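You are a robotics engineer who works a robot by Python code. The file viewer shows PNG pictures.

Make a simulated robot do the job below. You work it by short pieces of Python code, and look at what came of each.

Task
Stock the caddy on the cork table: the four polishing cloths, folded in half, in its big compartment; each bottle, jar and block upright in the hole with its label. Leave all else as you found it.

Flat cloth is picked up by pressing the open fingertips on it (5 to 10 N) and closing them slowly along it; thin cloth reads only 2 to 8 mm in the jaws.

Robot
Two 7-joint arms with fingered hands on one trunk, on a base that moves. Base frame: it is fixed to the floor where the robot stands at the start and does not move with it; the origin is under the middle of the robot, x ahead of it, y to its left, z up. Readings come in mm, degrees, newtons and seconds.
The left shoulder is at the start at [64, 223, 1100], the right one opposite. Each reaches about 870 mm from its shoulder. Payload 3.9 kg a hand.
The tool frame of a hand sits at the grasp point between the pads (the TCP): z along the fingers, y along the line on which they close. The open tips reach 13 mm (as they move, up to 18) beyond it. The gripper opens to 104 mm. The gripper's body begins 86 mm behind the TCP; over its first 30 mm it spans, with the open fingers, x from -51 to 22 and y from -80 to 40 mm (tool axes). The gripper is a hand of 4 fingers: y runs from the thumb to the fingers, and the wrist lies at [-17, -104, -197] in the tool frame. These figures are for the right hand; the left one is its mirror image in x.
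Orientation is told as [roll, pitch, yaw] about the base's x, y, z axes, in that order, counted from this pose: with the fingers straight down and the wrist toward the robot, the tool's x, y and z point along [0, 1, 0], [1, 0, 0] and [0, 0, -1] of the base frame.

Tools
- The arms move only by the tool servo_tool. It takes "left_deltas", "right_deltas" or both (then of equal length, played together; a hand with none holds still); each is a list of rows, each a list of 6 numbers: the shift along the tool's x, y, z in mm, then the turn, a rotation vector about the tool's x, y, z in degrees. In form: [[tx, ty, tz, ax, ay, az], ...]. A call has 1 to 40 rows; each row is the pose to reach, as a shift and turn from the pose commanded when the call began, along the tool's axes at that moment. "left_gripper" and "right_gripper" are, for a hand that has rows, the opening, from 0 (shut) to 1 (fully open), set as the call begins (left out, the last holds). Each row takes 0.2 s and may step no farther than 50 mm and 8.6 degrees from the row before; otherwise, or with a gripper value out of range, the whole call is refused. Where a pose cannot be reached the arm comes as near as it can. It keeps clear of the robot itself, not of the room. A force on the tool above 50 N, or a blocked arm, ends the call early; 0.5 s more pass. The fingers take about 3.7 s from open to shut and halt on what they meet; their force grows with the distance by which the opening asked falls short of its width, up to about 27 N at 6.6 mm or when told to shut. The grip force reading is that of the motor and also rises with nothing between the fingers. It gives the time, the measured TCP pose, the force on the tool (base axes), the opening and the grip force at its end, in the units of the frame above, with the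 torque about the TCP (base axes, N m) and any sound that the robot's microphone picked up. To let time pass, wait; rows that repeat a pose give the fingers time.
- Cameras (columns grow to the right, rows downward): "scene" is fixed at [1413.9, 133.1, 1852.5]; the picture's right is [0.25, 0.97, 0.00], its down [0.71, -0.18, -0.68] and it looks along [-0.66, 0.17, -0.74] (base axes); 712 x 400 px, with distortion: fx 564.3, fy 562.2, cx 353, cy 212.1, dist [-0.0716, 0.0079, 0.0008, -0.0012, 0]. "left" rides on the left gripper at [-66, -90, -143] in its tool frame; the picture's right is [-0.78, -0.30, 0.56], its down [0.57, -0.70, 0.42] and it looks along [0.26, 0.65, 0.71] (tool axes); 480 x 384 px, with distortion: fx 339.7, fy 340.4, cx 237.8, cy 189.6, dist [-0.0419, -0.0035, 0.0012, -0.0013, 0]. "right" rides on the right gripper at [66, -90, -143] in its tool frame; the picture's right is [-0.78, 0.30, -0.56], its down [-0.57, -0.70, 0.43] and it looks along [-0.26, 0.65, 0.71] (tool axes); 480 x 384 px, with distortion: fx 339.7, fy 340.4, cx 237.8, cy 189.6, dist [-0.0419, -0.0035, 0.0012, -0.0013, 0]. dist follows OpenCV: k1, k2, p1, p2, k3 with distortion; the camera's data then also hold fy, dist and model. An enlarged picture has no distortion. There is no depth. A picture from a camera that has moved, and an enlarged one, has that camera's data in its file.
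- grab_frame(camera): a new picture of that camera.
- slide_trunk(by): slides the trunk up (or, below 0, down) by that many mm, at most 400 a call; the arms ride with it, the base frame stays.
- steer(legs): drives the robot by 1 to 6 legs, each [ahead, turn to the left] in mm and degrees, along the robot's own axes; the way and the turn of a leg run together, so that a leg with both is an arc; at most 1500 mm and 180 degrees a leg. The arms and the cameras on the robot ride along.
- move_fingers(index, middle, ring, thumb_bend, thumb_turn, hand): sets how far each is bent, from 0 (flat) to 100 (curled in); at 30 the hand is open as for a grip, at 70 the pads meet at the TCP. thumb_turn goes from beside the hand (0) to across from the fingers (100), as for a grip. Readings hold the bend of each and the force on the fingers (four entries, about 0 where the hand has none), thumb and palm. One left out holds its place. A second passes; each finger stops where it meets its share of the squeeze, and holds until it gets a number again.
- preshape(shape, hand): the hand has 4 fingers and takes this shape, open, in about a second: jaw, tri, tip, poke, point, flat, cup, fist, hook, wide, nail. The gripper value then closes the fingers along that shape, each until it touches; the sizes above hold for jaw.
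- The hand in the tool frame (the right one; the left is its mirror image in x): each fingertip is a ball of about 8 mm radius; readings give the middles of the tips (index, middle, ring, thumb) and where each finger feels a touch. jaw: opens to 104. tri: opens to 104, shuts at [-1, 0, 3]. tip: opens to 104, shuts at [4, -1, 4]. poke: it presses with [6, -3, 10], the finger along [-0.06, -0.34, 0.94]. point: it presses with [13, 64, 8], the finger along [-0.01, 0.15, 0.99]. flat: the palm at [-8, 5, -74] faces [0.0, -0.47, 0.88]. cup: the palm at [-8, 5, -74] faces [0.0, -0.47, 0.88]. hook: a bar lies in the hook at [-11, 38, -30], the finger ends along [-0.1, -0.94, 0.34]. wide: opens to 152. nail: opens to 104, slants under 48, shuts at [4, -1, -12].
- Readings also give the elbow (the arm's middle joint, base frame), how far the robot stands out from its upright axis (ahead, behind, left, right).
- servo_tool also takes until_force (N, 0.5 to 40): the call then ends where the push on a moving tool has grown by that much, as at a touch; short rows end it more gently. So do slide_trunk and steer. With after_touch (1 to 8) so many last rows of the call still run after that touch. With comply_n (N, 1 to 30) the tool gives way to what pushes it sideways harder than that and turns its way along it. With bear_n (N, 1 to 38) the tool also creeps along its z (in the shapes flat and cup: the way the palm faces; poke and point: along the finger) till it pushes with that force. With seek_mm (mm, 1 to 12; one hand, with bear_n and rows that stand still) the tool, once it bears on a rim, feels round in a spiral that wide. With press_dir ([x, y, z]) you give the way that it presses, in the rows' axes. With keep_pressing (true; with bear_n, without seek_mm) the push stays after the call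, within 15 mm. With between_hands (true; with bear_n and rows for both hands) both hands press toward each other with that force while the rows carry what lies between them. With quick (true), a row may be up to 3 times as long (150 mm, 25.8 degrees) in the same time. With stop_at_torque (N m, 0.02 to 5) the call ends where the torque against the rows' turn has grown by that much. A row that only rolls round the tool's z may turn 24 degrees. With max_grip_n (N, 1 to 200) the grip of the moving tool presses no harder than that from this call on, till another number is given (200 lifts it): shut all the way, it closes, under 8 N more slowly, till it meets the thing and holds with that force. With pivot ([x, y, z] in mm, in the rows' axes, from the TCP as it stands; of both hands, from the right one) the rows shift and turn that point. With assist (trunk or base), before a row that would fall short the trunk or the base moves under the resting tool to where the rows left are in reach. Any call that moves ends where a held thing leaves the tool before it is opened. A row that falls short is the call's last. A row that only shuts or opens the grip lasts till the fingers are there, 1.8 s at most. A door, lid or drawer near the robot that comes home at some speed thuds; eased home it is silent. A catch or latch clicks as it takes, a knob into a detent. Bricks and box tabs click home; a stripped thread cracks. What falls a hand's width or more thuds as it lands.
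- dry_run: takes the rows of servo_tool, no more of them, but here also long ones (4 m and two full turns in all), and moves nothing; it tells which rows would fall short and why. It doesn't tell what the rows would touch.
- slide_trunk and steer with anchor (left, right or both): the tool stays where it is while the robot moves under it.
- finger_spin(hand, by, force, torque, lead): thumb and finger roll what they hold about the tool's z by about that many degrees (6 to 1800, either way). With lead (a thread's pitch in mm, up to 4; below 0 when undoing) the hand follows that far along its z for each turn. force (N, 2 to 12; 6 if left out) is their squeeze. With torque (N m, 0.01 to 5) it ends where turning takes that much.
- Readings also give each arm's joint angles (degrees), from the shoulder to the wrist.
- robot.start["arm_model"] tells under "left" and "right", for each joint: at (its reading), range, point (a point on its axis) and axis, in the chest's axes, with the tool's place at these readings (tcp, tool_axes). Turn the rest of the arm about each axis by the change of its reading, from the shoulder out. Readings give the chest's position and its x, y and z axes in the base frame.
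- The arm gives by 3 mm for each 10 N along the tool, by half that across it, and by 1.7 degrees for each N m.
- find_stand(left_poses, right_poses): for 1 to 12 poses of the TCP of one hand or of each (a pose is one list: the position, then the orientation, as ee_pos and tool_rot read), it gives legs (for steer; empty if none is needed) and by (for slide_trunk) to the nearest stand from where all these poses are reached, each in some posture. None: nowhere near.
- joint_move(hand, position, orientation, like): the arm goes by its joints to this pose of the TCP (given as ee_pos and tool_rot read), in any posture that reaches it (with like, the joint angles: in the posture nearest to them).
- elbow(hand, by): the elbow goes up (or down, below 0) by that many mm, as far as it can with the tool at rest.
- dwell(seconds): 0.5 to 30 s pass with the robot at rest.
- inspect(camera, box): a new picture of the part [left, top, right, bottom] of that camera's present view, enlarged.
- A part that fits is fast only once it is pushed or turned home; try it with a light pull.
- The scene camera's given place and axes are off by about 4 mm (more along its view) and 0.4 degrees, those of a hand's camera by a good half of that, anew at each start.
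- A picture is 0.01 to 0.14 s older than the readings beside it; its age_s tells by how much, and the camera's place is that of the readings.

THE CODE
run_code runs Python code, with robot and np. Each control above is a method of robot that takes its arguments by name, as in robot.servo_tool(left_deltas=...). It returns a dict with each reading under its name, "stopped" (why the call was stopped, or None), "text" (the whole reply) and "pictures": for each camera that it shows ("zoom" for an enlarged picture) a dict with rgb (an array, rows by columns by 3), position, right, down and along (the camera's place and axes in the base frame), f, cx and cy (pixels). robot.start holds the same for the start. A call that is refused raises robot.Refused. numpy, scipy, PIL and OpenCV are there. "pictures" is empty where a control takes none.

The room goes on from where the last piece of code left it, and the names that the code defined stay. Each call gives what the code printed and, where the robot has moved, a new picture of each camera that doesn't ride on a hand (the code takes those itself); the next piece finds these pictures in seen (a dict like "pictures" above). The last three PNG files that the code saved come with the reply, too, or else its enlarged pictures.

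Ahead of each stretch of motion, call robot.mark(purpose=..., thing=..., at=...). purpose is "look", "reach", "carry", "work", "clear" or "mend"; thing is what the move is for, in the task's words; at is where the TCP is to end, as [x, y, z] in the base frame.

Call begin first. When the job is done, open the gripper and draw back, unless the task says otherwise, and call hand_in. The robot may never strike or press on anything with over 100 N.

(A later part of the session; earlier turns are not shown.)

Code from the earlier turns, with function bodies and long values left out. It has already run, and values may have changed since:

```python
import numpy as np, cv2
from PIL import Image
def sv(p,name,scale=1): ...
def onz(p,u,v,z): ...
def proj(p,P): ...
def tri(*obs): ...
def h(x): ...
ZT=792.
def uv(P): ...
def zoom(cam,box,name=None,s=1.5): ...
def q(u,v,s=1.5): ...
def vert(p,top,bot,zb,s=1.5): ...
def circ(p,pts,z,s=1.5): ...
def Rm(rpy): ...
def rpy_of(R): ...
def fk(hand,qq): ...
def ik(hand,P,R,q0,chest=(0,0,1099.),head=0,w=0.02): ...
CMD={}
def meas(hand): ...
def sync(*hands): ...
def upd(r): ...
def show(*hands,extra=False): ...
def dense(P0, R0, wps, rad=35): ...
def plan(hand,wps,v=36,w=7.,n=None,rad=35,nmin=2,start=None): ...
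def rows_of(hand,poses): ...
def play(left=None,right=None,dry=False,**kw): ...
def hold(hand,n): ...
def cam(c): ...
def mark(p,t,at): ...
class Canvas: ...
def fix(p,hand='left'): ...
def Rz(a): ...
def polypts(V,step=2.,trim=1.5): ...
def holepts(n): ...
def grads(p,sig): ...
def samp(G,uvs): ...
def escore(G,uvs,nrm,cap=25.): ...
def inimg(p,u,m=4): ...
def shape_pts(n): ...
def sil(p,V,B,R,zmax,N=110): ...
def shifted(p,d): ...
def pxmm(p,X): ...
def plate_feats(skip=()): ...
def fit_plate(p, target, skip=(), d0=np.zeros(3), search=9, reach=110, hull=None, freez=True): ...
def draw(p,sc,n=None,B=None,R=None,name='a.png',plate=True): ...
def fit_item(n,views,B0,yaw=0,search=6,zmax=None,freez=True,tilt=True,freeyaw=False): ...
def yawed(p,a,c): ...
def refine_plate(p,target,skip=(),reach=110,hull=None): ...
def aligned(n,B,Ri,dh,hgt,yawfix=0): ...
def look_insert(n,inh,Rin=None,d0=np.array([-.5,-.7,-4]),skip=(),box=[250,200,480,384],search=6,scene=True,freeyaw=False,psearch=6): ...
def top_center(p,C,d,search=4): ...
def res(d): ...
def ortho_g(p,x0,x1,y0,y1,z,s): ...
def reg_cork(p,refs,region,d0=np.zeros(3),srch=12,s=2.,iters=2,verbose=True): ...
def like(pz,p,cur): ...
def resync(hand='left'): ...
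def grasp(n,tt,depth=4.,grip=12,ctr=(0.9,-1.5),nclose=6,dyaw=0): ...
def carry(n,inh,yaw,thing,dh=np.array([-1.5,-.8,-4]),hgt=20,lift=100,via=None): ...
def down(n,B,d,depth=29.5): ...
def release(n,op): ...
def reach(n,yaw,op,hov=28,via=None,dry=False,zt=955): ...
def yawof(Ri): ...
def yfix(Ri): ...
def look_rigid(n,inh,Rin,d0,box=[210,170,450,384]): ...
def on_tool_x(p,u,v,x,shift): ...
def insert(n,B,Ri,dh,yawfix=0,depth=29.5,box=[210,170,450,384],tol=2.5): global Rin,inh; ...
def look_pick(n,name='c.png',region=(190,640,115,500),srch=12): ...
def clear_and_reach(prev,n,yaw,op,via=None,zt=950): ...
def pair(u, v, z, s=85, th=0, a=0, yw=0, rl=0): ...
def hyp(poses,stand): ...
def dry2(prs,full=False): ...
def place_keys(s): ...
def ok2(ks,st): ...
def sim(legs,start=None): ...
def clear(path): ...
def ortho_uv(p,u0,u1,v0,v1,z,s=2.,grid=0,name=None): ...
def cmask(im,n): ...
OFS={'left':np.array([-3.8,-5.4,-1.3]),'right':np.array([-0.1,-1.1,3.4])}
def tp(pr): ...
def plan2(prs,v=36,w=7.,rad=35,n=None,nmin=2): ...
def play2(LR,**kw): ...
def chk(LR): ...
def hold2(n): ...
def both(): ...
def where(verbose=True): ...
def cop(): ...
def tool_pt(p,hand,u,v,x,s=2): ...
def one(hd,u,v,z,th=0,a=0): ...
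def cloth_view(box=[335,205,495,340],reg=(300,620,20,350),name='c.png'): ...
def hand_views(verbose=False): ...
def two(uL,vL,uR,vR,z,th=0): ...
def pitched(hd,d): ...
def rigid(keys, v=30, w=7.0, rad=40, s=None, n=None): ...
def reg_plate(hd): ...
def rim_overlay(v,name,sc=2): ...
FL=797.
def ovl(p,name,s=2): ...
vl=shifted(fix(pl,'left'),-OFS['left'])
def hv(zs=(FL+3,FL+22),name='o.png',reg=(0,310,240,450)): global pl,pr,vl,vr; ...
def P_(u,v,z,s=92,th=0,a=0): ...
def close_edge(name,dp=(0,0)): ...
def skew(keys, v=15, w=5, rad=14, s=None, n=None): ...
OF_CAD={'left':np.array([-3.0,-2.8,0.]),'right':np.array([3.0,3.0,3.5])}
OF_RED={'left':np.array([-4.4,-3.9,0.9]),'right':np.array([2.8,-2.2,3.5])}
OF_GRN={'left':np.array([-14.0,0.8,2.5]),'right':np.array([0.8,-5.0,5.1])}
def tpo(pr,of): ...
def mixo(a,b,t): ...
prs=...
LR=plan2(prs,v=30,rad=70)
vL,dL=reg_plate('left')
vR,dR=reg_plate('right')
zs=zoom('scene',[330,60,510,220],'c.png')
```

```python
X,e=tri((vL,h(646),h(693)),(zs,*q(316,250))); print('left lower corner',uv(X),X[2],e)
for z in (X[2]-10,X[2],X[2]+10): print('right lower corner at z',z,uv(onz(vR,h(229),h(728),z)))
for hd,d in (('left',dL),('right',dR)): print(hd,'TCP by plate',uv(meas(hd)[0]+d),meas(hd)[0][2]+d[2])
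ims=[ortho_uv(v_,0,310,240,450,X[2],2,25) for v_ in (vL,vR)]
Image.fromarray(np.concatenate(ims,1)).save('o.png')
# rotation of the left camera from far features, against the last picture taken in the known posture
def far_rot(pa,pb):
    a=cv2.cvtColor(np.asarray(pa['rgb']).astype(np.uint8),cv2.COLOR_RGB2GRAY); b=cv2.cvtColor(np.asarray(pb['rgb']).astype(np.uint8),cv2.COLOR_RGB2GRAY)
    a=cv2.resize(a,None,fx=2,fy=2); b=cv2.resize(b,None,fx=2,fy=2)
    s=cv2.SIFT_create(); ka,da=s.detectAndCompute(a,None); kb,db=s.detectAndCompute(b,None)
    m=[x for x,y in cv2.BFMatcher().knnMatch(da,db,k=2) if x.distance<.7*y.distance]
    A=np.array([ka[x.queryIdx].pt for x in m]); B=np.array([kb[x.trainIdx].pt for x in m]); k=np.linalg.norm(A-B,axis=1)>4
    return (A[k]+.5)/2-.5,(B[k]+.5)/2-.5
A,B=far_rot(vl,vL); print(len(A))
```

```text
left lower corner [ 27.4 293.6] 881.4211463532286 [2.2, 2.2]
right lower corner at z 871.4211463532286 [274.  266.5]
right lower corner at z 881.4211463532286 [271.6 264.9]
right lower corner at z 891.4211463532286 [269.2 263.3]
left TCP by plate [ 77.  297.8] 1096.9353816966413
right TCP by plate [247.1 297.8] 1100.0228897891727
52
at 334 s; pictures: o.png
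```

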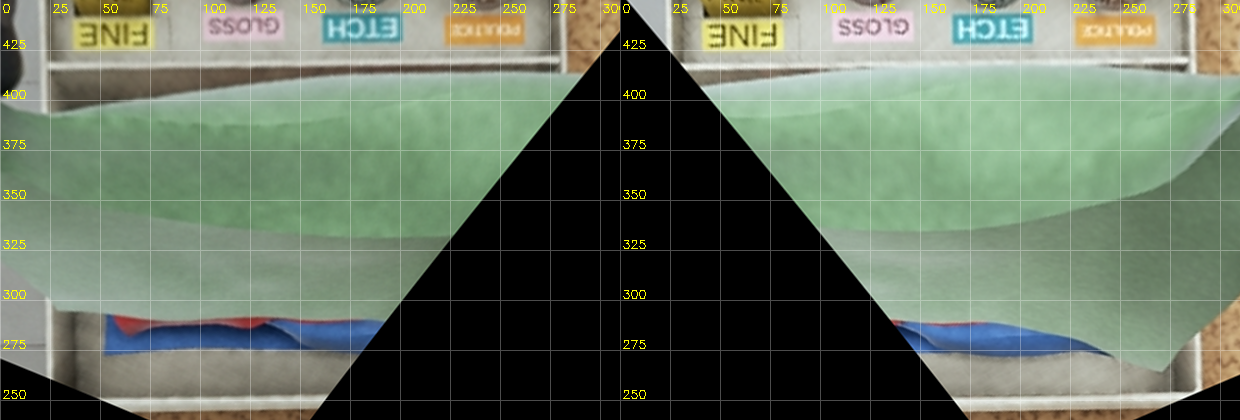

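```python
OFS['left']=np.array([-11.,-3.,5.]); OFS['right']=np.array([1.5,2.2,6.])
print([ (uv(CMD[hd][0]-OFS[hd]),(CMD[hd][0]-OFS[hd])[2]) for hd in ('left','right')])
S_=89.5
LR=skew([(158,306,1075,0,4,8),(158,307,1050,0,4,9)],v=13); assert chk(LR)
play2(LR); both()
vL,dL=reg_plate('left'); vR,dR=reg_plate('right'); rim_overlay(vL,'a.png'); rim_overlay(vR,'b.png'); zs=zoom('scene',[330,60,510,220],'c.png')
```

```text
[(array([ 72.8, 298.4]), np.float64(1099.0)), (array([246.6, 300.4]), np.float64(1101.5))]
t 335.9 stopped: None
  left [267.1, 471.6, 1052.9] [0.1, -0.3, 103.3] F [0.1, 0.1, 0.1] gap 0.0 grip 26.6 | cmd [ 267.8  471.4 1053. ] [  0.    0.  103.3]
    tips [[-6.4, -2.9, 1.9], [11.8, -6.7, 0.6], [29.5, -3.8, -63.8], [0.2, -15.6, 2.1]] ff [0.0, 0.0, 0.1, 0.1, 0.1, 0.0] 
    q [39.9, 119.9, -54.0, 131.9, 74.1, -34.9, 48.5] elbow [271.9, 30.2, 1359.0]
  right [452.4, 524.5, 1057.2] [0.0, -0.2, 103.4] F [0.0, -0.3, -0.1] gap 0.0 grip 26.9 | cmd [ 452.2  526.5 1058. ] [  0.    0.  103.3]
    tips [[6.5, -4.0, 1.7], [-11.0, -7.1, -0.4], [-29.8, -4.9, -65.2], [0.3, -18.0, 1.6]] ff [0.0, 0.0, 0.1, 0.0, 0.1, 0.0] 
    q [119.1, 15.9, -100.9, 95.6, 77.0, -66.3, 109.0] elbow [824.0, 428.0, 1377.1]
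left shift [15.8  3.6 -7.4] [-0.1  0.1  0.1  0.1] 0.34
right shift [-1.9 -1.8 -7.2] [0.2 0.7 0.7 0.9] 0.37
at 336 s; pictures: scene, a.png, b.png, c.png
```

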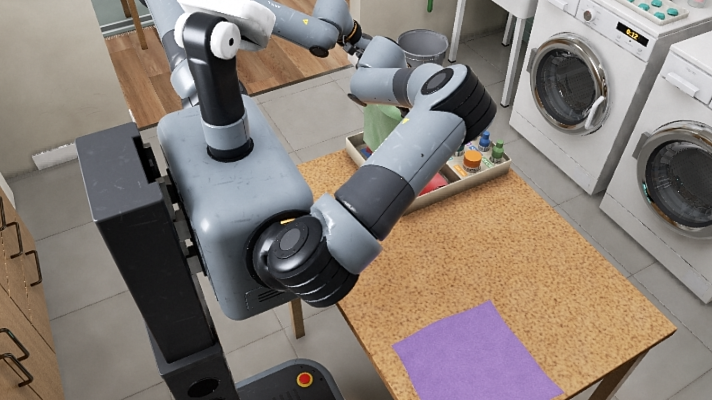

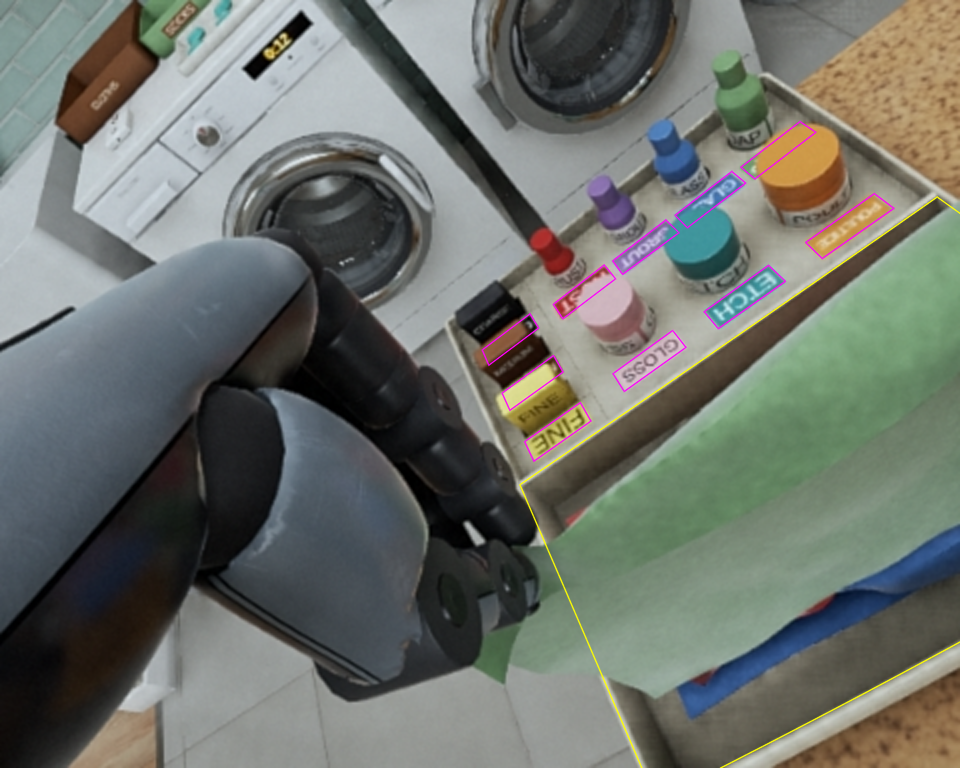

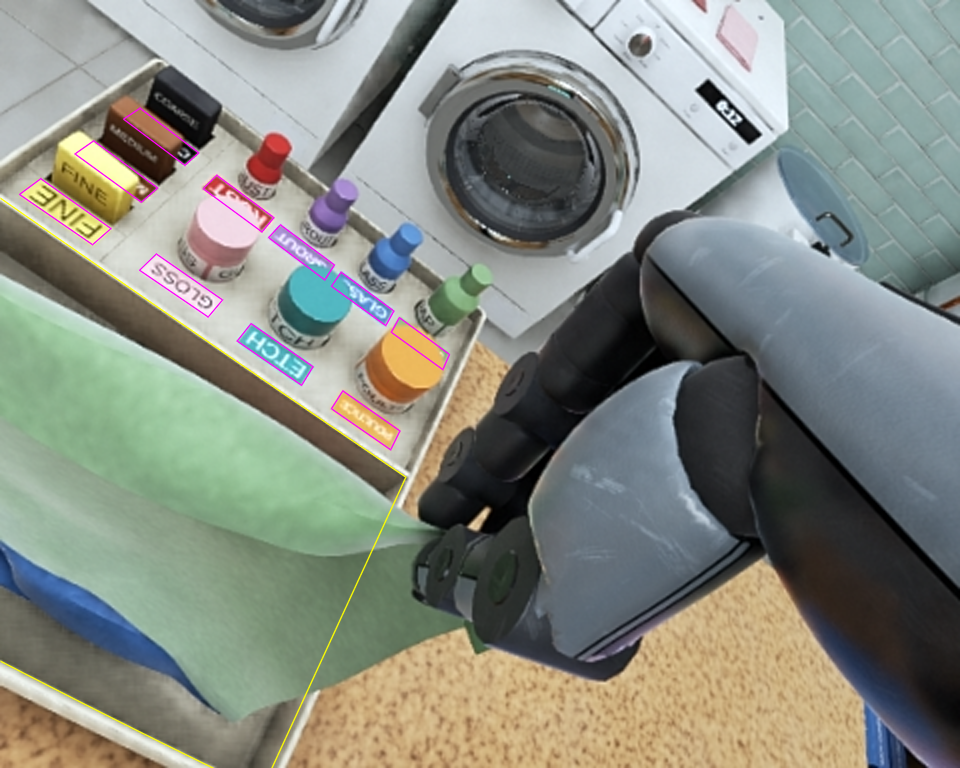

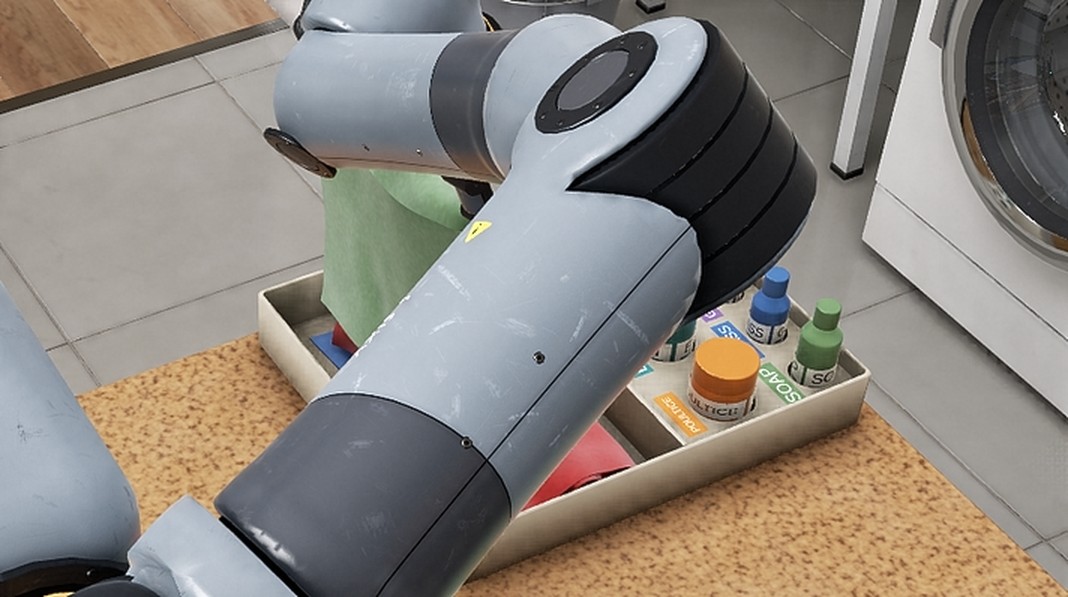

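```python
X,e=tri((vL,h(656),h(698)),(zs,*q(320,302))); print('left lower corner',uv(X),X[2],e)
for z in (X[2]-10,X[2],X[2]+10): print('right lower corner at z',z,uv(onz(vR,h(235),h(721),z)))
ims=[ortho_uv(v_,0,310,240,450,X[2],2,25) for v_ in (vL,vR)]
Image.fromarray(np.concatenate(ims,1)).save('o.png')
LR=skew([(157,304,1038,0,4,9),(157,320,1019,0,4,7),(156,432,906,0,3,0),(155,400,900,-3,2,0),(154,368,885,-12,0,0),(153,341,866,-22,-3,0),(153,342,857,-22,-4,0)],v=15,rad=14); print(len(LR[0]),chk(LR))
```

```text
left lower corner [ 30.2 294.6] 832.902916660608 [0.8, 0.8]
right lower corner at z 822.902916660608 [275.1 282.7]
right lower corner at z 832.902916660608 [272.6 281. ]
right lower corner at z 842.902916660608 [270.2 279.3]
23 True
at 336 s; pictures: scene, o.png
```

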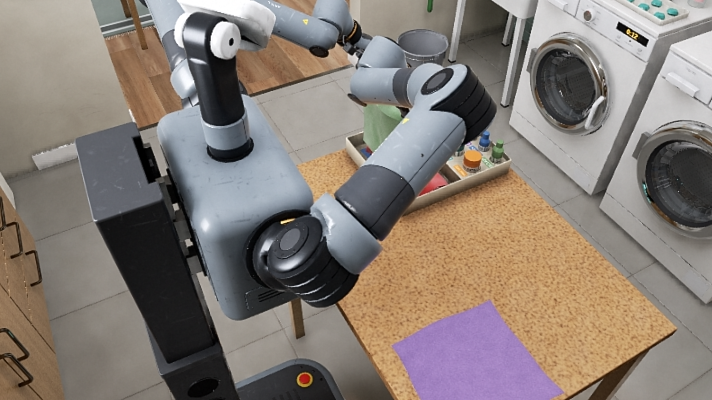

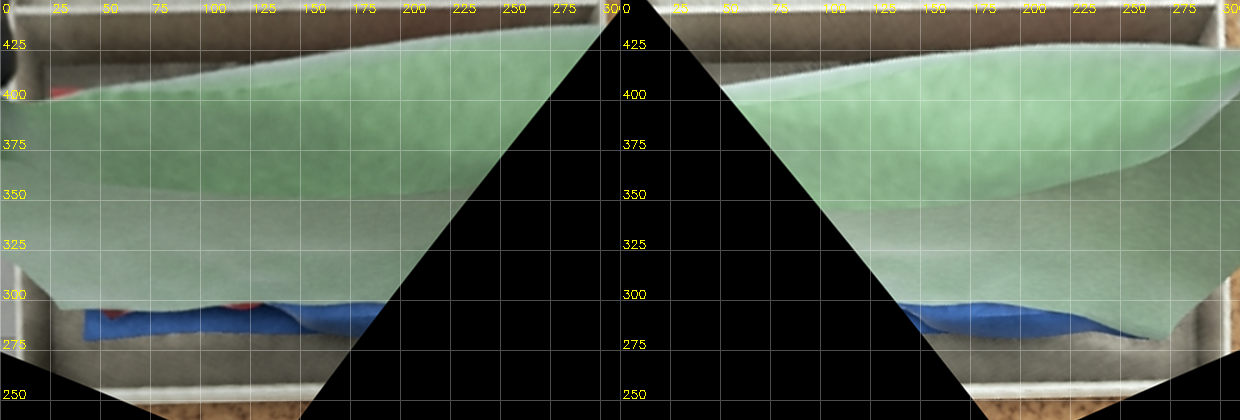

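```python
LR=skew([(158,304,1037,0,4,9),(158,319,1016,0,4,7),(157,436,904,0,3,0),(156,402,901,-3,2,0),(154,371,888,-12,0,0),(153,348,870,-22,-3,0)],v=14,rad=14); print(len(LR[0])); assert chk(LR)
mark('work','green polishing cloth',tp(pair(153,346,858,90))[0][0])
play2(LR); both()
vL,dL=reg_plate('left'); vR,dR=reg_plate('right')
for hd,d in (('left',dL),('right',dR)): print(hd,'TCP by plate',uv(meas(hd)[0]+d),meas(hd)[0][2]+d[2])
hv(zs=(FL+15,FL+45))
```

```text
24
t 341.5 stopped: None
  left [251.7, 514.2, 877.1] [0.3, 22.0, 103.4] F [-0.6, 1.0, 0.6] gap 0.0 grip 27.8 | cmd [252.4 514.5 876.5] [  0.   22.  103.3]
    tips [[-7.7, -2.2, 1.9], [11.8, -6.7, 0.6], [29.5, -3.8, -63.8], [0.2, -15.6, 2.1]] ff [0.1, 0.0, 0.1, 0.1, 0.0, 0.1] 
    q [43.3, 80.8, -62.2, 98.8, 74.9, -56.8, 33.2] elbow [241.0, 154.1, 1211.9]
  right [439.2, 558.6, 873.8] [0.0, 22.0, 103.4] F [0.6, -0.2, 0.1] gap 0.0 grip 27.5 | cmd [439.  560.9 874.5] [  0.   22.  103.3]
    tips [[6.5, -4.0, 1.7], [-11.2, -6.3, 0.6], [-29.8, -4.9, -65.2], [0.3, -18.0, 1.6]] ff [0.0, 0.1, 0.1, 0.0, 0.0, 0.0] 
    q [88.2, -3.9, -95.1, 53.2, 80.5, -65.0, 78.3] elbow [778.0, 425.1, 1199.9]
left shift [11.2  7.1 -7.7] [0.1 1.  0.9 0.9] 0.26
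right shift [-4.3 -1.8 -4.9] [-0.  -0.1 -0.2  0.3] 0.28
left TCP by plate [ 64.  351.9] 869.3525740977956
right TCP by plate [239.5 346.8] 868.9237605648647
at 342 s; pictures: scene, l.png, r.png, o.png
```

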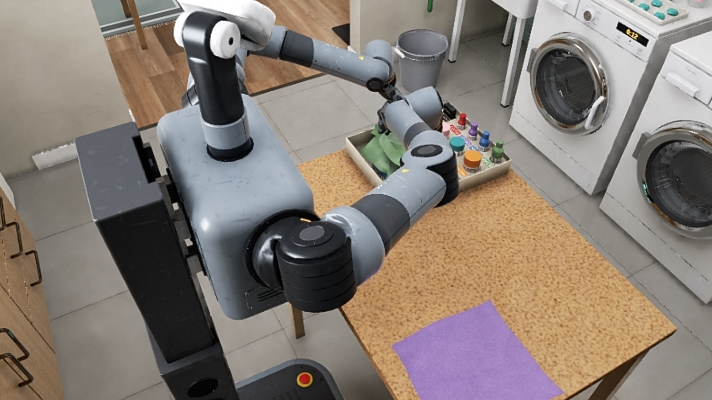

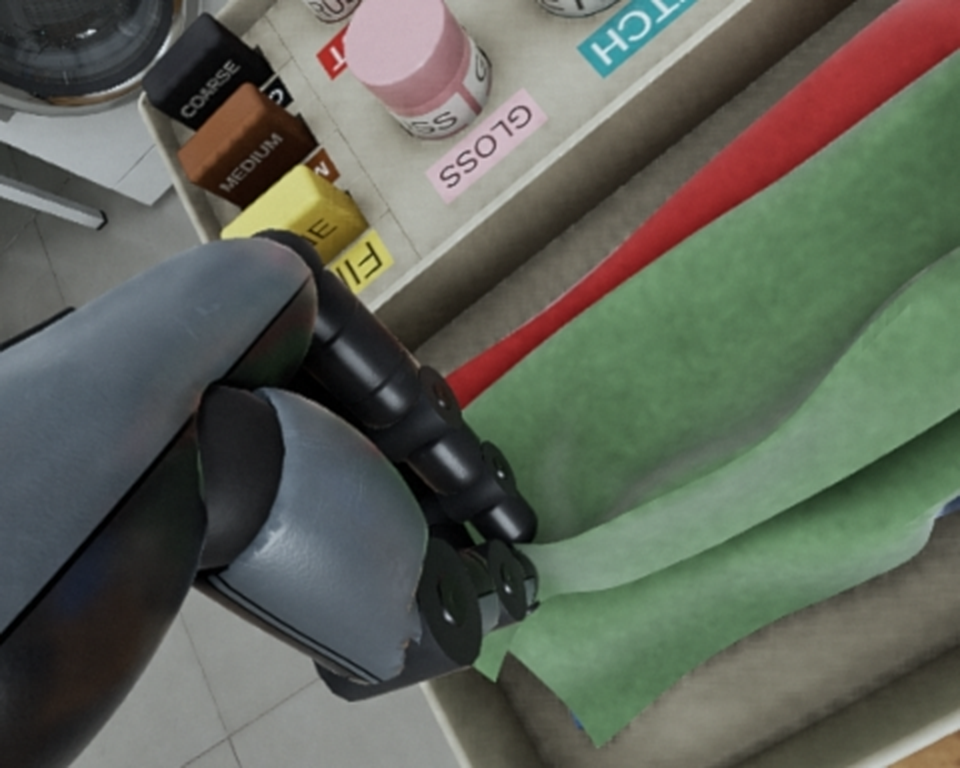

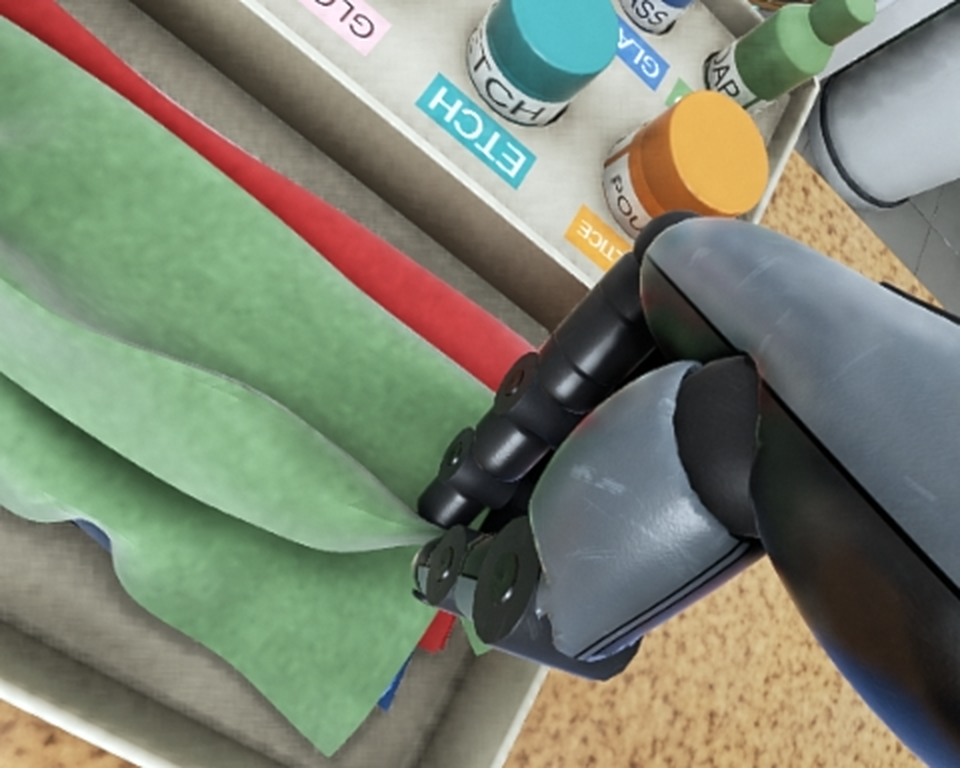

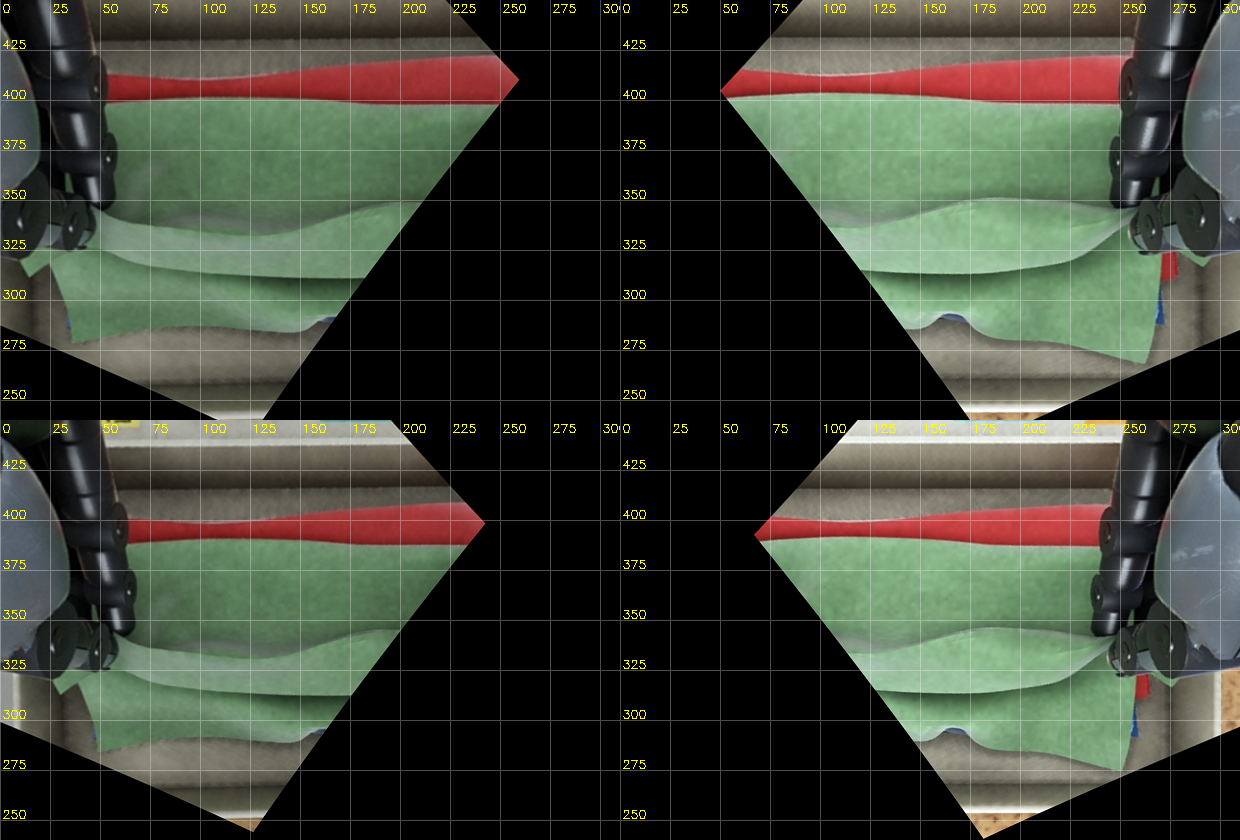

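```python
OFS['left']=np.array([-11.,-6.5,7.5]); OFS['right']=np.array([4.,2.,5.])
S_=88.5
LR=skew([(151,328,866,-22,-6,-9),(150.5,327,860,-22,-8,-10)],v=9,rad=8); assert chk(LR)
play2(LR); both(); hv(zs=(FL+15,FL+40))
```

```text
t 343.5 stopped: None
  left [254.5, 495.3, 872.3] [0.4, 21.9, 103.4] F [-0.5, 0.6, 0.2] gap 0.0 grip 27.6 | cmd [254.8 495.1 871.5] [  0.   22.  103.3]
    tips [[-7.7, -2.2, 1.9], [11.8, -6.7, 0.6], [29.5, -3.8, -63.8], [0.2, -15.6, 2.1]] ff [0.1, 0.1, 0.1, 0.0, 0.0, 0.0] 
    q [40.8, 83.8, -62.1, 102.8, 74.0, -54.8, 34.9] elbow [238.1, 139.1, 1218.8]
  right [444.9, 532.6, 860.9] [0.0, 22.0, 103.3] F [0.6, -0.5, 0.1] gap 0.0 grip 27.1 | cmd [443.9 534.5 861. ] [  0.   22.  103.3]
    tips [[6.5, -4.0, 1.7], [-11.2, -6.3, 0.6], [-29.8, -4.9, -65.2], [0.3, -18.0, 1.6]] ff [0.0, 0.0, 0.0, 0.0, 0.0, 0.0] 
    q [87.3, -1.1, -96.5, 61.7, 77.3, -64.6, 85.0] elbow [790.1, 434.2, 1199.1]
at 343 s; pictures: scene, l.png, r.png, o.png
```

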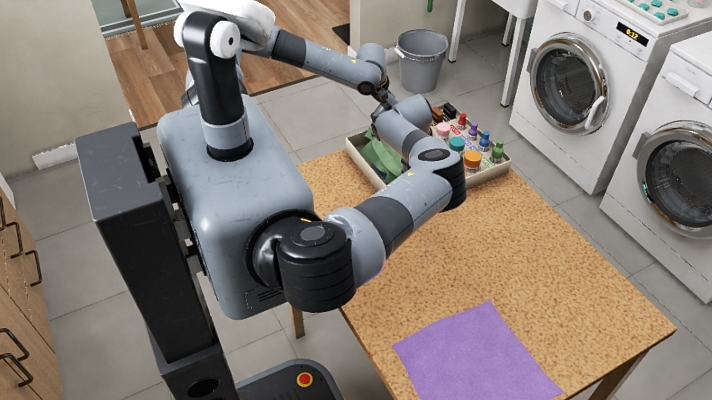

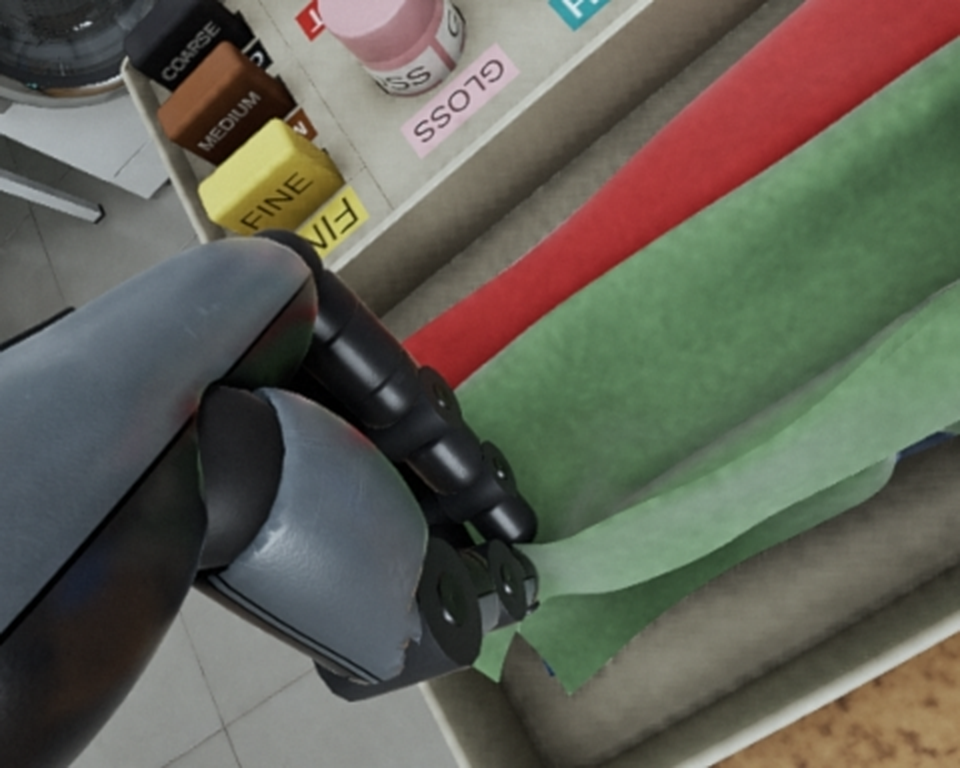

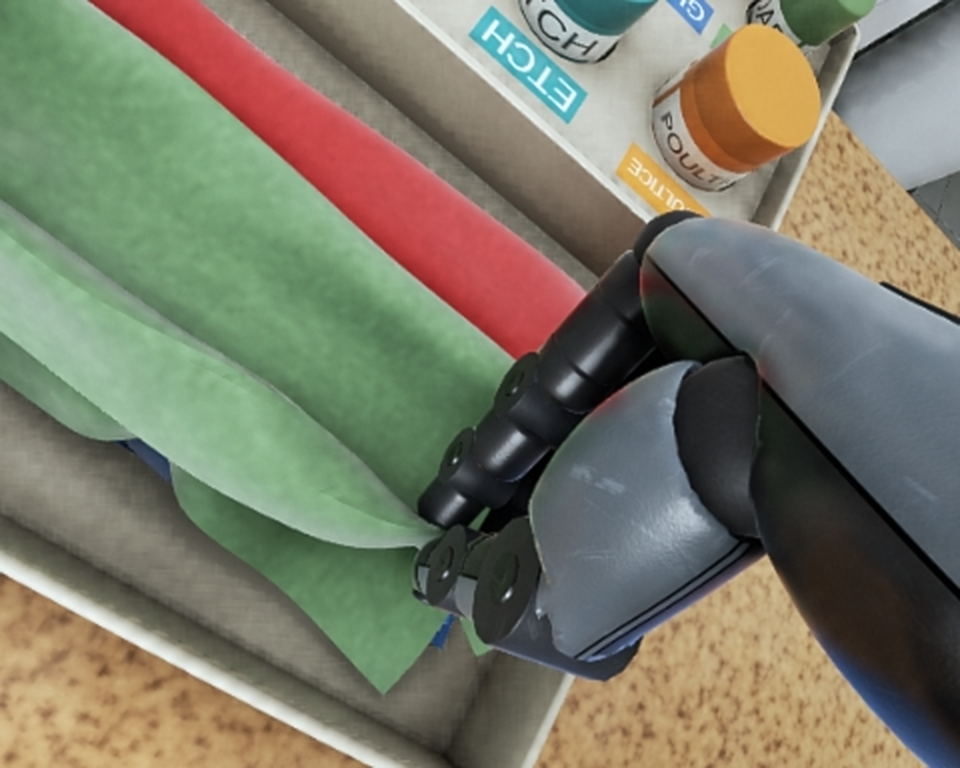

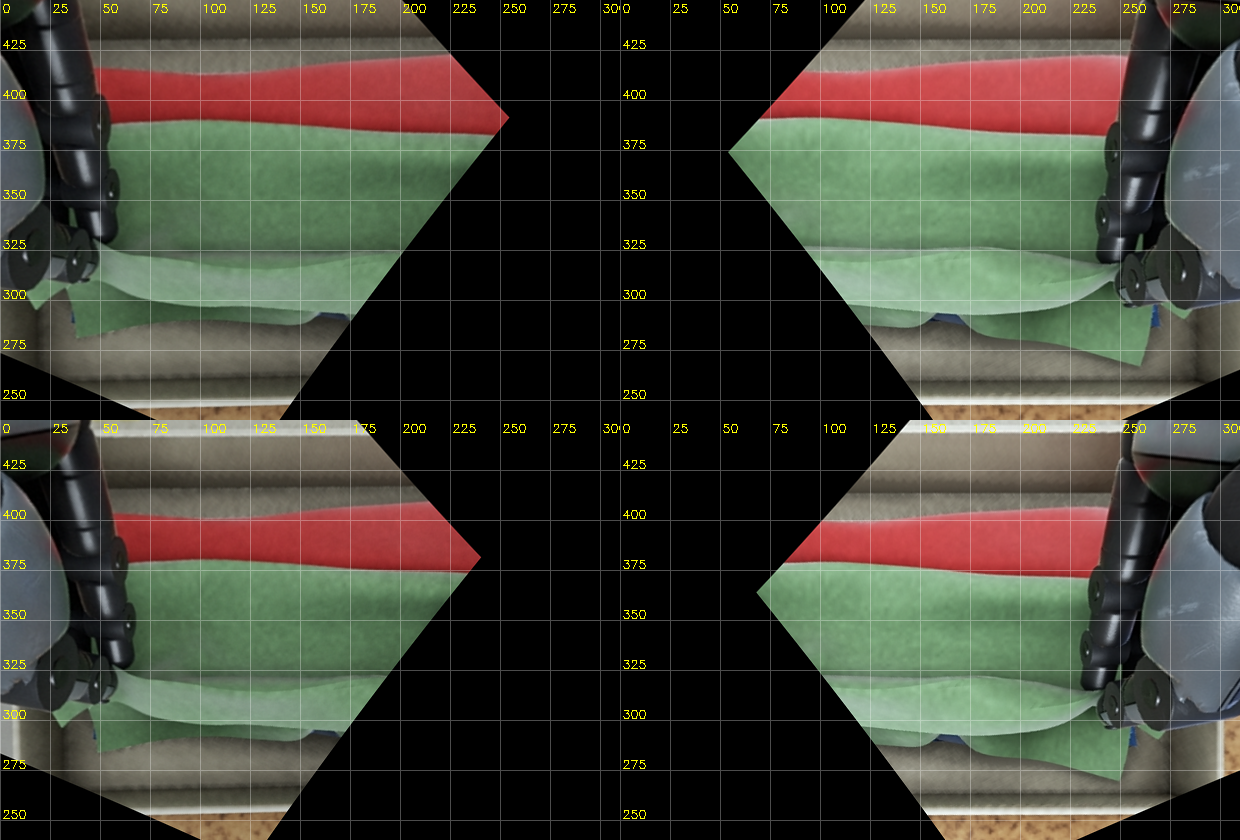

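```python
LR=skew([(150.5,318,864,-19,-8,-10)],n=6)
mark('clear','green polishing cloth',tp(pair(155,312,FL+135,90,-2))[0][0])
r=play2(LR,g=0.33)
if r['stopped']:
    both()
else:
    LR=skew([(152,315,892,-13,-5,-6),(156,312,FL+135,-2,0,0)],s=91,v=18,w=5); assert chk(LR)
    r=play2(LR); both()
hv(zs=(FL+10,FL+35))
```

```text
t 347.0 stopped: None
  left [262.0, 477.0, 940.0] [0.0, 2.1, 103.4] F [0.0, 0.6, 0.0] gap 33.1 grip 0.0 | cmd [262.1 476.3 939.5] [  0.    2.  103.3]
    tips [[-9.8, 25.2, 4.1], [11.2, 25.0, 3.2], [30.3, -7.1, -54.6], [0.1, -25.8, 3.8]] ff [0.0, 0.0, 0.1, 0.1, 0.1, 0.0] 
    q [29.0, 105.6, -58.0, 124.0, 51.8, -31.8, 58.9] elbow [243.8, 64.1, 1296.1]
  right [454.4, 524.6, 937.0] [0.0, 1.9, 103.4] F [0.0, -0.4, -0.1] gap 32.2 grip 0.1 | cmd [454.2 526.7 937. ] [  0.    2.  103.3]
    tips [[9.1, 25.4, 4.2], [-10.5, 25.0, 4.1], [-29.9, -7.6, -53.4], [0.7, -26.1, 2.6]] ff [0.0, 0.0, 0.0, 0.0, 0.1, 0.0] 
    q [97.7, 9.9, -100.5, 89.4, 58.5, -69.6, 110.8] elbow [821.0, 457.1, 1263.0]
at 347 s; pictures: scene, l.png, r.png, o.png
```

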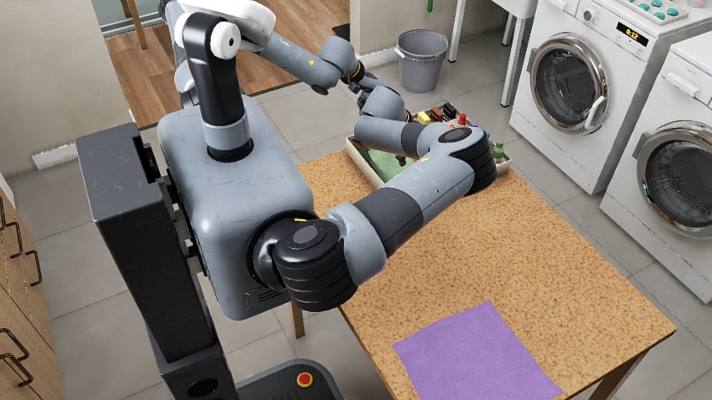

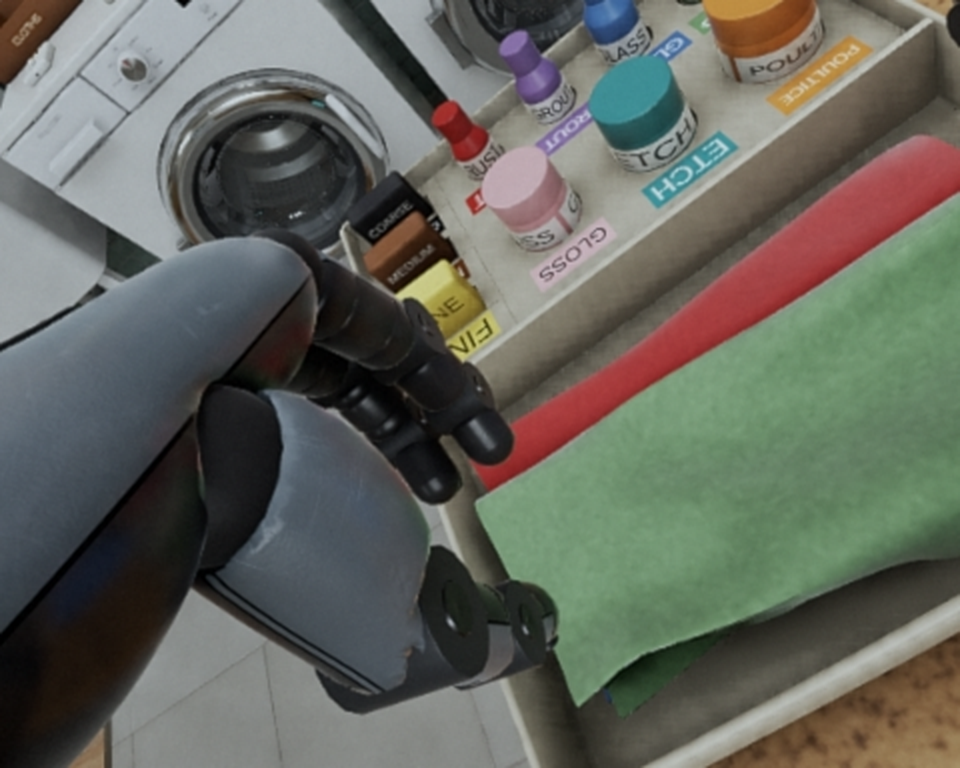

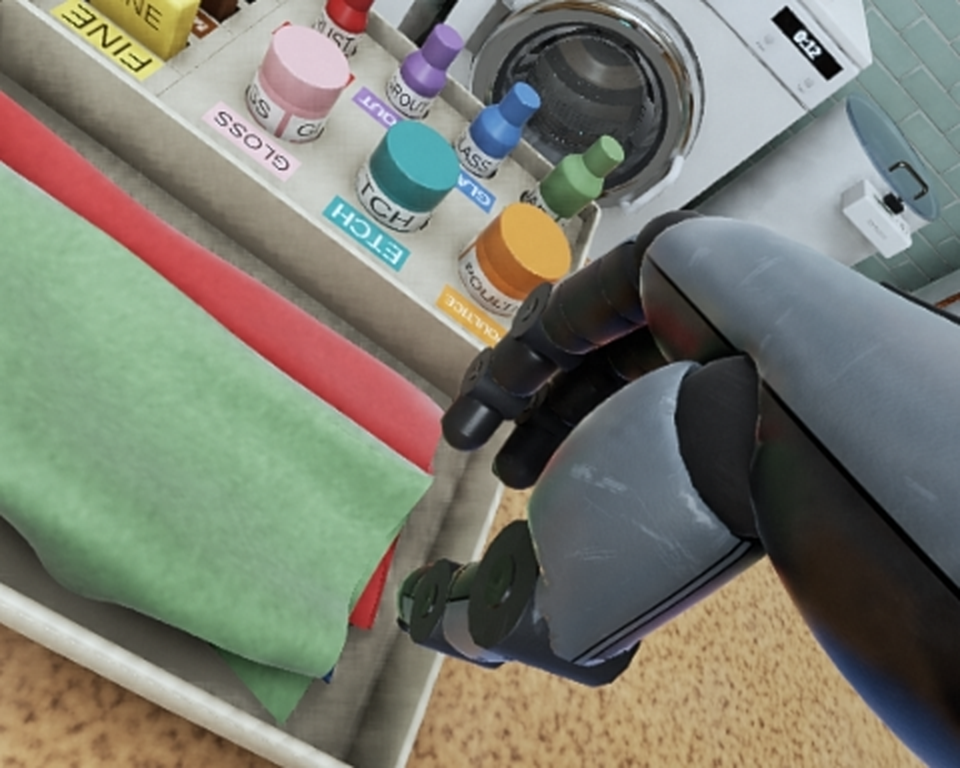

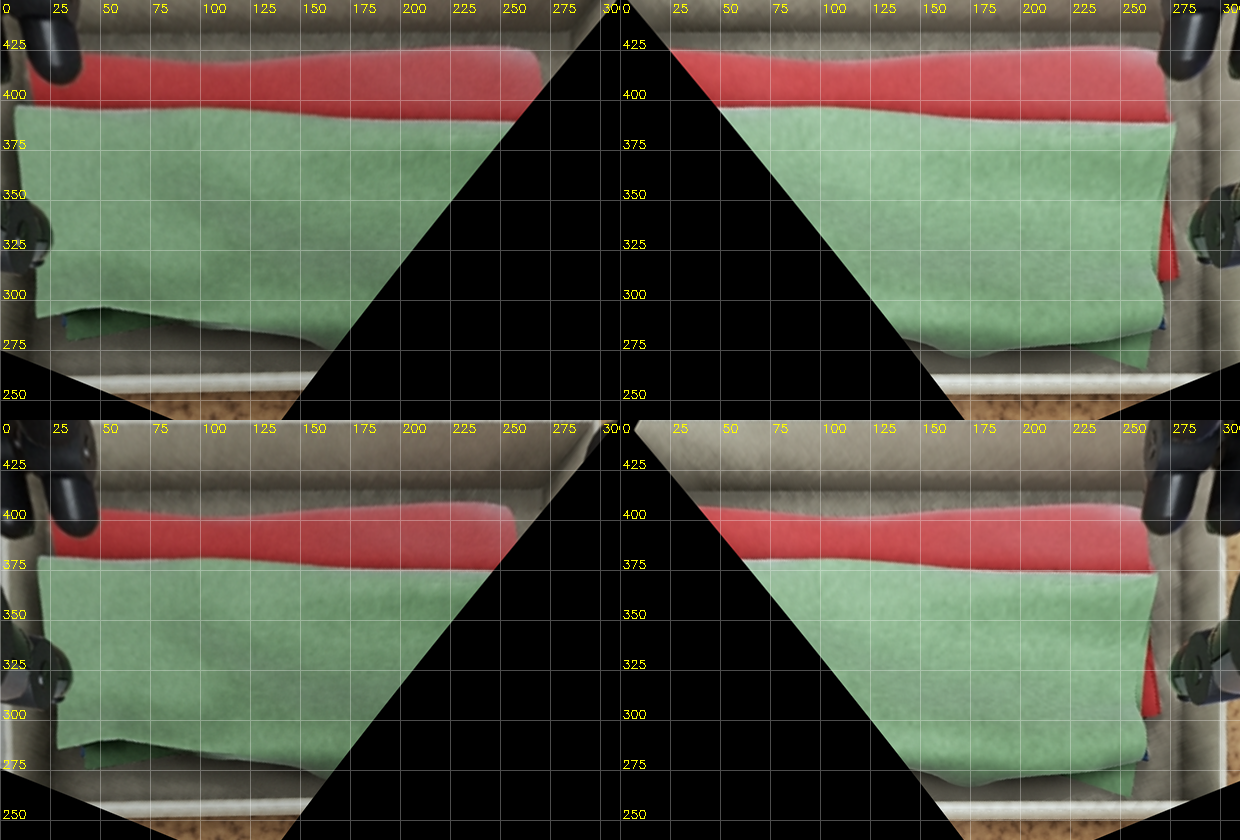

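```python
def path_of(keys,v=45,rad=70,start=None):
    return plan2(keys,v=v,rad=rad)
for dz in (0,40,70,100):
    # trunk raised by dz first: the targets sink by dz as seen from the chest
    prs=[tp(pair(450,250,ZT+140+dz*0.5-dz,92)),tp(pair(700,100,ZT+120-dz,92)),tp(pair(730,80,ZT+62-dz,92)),tp(pair(730,80,ZT+12-dz,92)),tp(pair(730,106,ZT+12-dz,92)),tp(pair(725,130,ZT+180-dz,90)),tp(pair(680,220,ZT+320-dz,90)),tp(pair(447,300,ZT+330-dz,90)),tp(pair(155,305,ZT+330-dz,90))]
    print(dz,dry2(prs)[:420])
zs=zoom('scene',[335,110,455,220],'c.png')
cloth_view([385,290,575,400],(570,890,20,340),'p.png');
```

```text
0 left hand would fall short: row 2, 3, 4, 5 (row 2: the arm would meet the other arm; short by 122.0 mm and 0.0 degrees; another posture of the arm reaches the last pose;  | right hand would fall short: row 2, 3, 4, 6, 7, 8, 9 (row 2: the arm would meet the robot's body; short by 161.0 mm and 0.0 degrees; another posture of the arm reaches th
40 left hand would fall short: row 2, 3 (row 2: the arm would meet the other arm; short by 86.0 mm and 0.0 degrees; another posture of the arm reaches the last pose; with as | right hand would fall short: row 2, 3, 6, 7, 8, 9 (row 2: the arm would meet the robot's body; short by 126.0 mm and 0.0 degrees; another posture of the arm reaches the l
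70 right hand would fall short: row 7, 8, 9 (row 7: joint 2, 4 at its end (1 is at the shoulder); short by 22.0 mm and 0.0 degrees; another posture of the arm reaches the la
100 right hand would fall short: row 8, 9 (row 8: joint 1, 2 at its end (1 is at the shoulder); short by 8.0 mm and 0.0 degrees; another posture of the arm reaches the last p
at 347 s; pictures: scene, c.png, p.png
```

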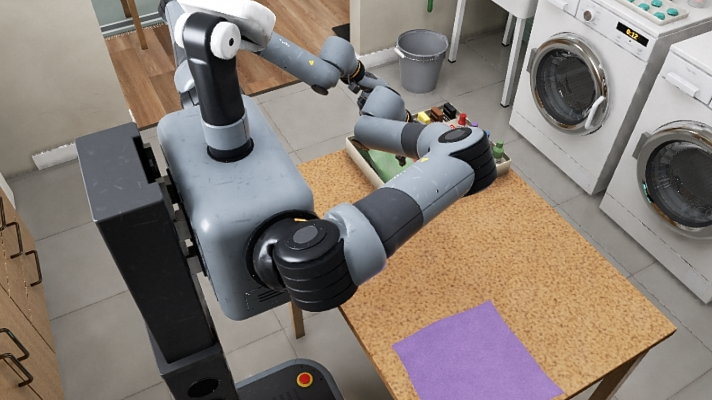

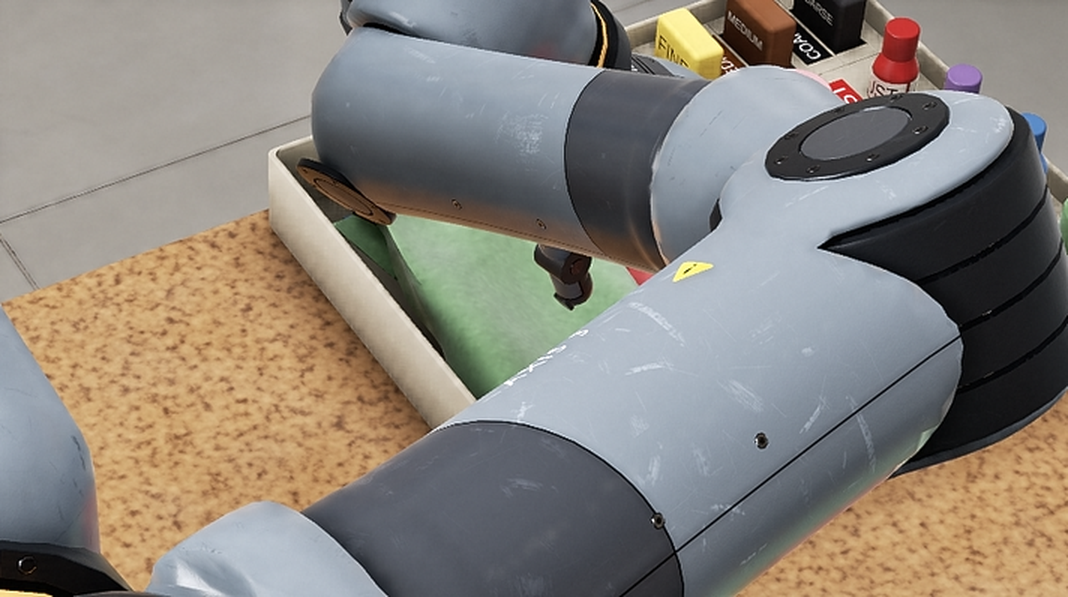

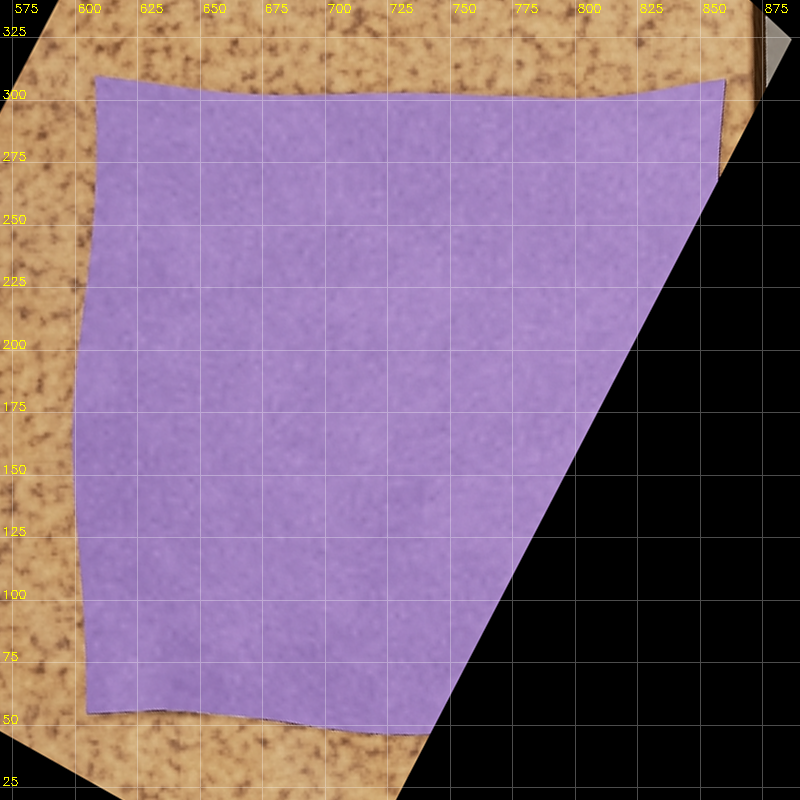

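```python
def seg(keys,n):
    keys=np.array(keys,float); d=np.r_[0,np.cumsum(np.linalg.norm(np.diff(keys[:,:3],axis=0),axis=1))]
    t=np.linspace(0,d[-1],n+1)[1:]; return [tuple(np.interp(x,d,keys[:,k]) for k in range(keys.shape[1])) for x in t]
for dz in (80,100,130):
  for carry in ([(730,106,ZT+12),(725,170,ZT+150),(690,290,ZT+300),(447,340,ZT+320),(155,310,ZT+335)],[(730,106,ZT+12),(700,200,ZT+130),(600,330,ZT+260),(447,350,ZT+310),(155,310,ZT+335)]):
    ks=seg([(156,312,932+dz),(450,250,ZT+170),(700,110,ZT+110),(730,80,ZT+62),(730,80,ZT+12)],12)+[(730,106,ZT+12)]+seg(carry,16)
    prs=[tp(pair(k[0],k[1],k[2]-dz,91)) for k in ks]
    prs+=[tp(pair(155,310,ZT+335-dz,90)),tp(pair(155,312,1055,90)),tp(pair(155,375,990,90)),tp(pair(155,445,918,90)),tp(pair(155,400,905,90,-5)),tp(pair(155,350,875,90,-22))]
    print(dz,dry2(prs)[:420])
```

```text
80 every row is in reach
80 every row is in reach
100 every row is in reach
100 every row is in reach
130 every row is in reach
130 every row is in reach
at 347 s; pictures: scene
```

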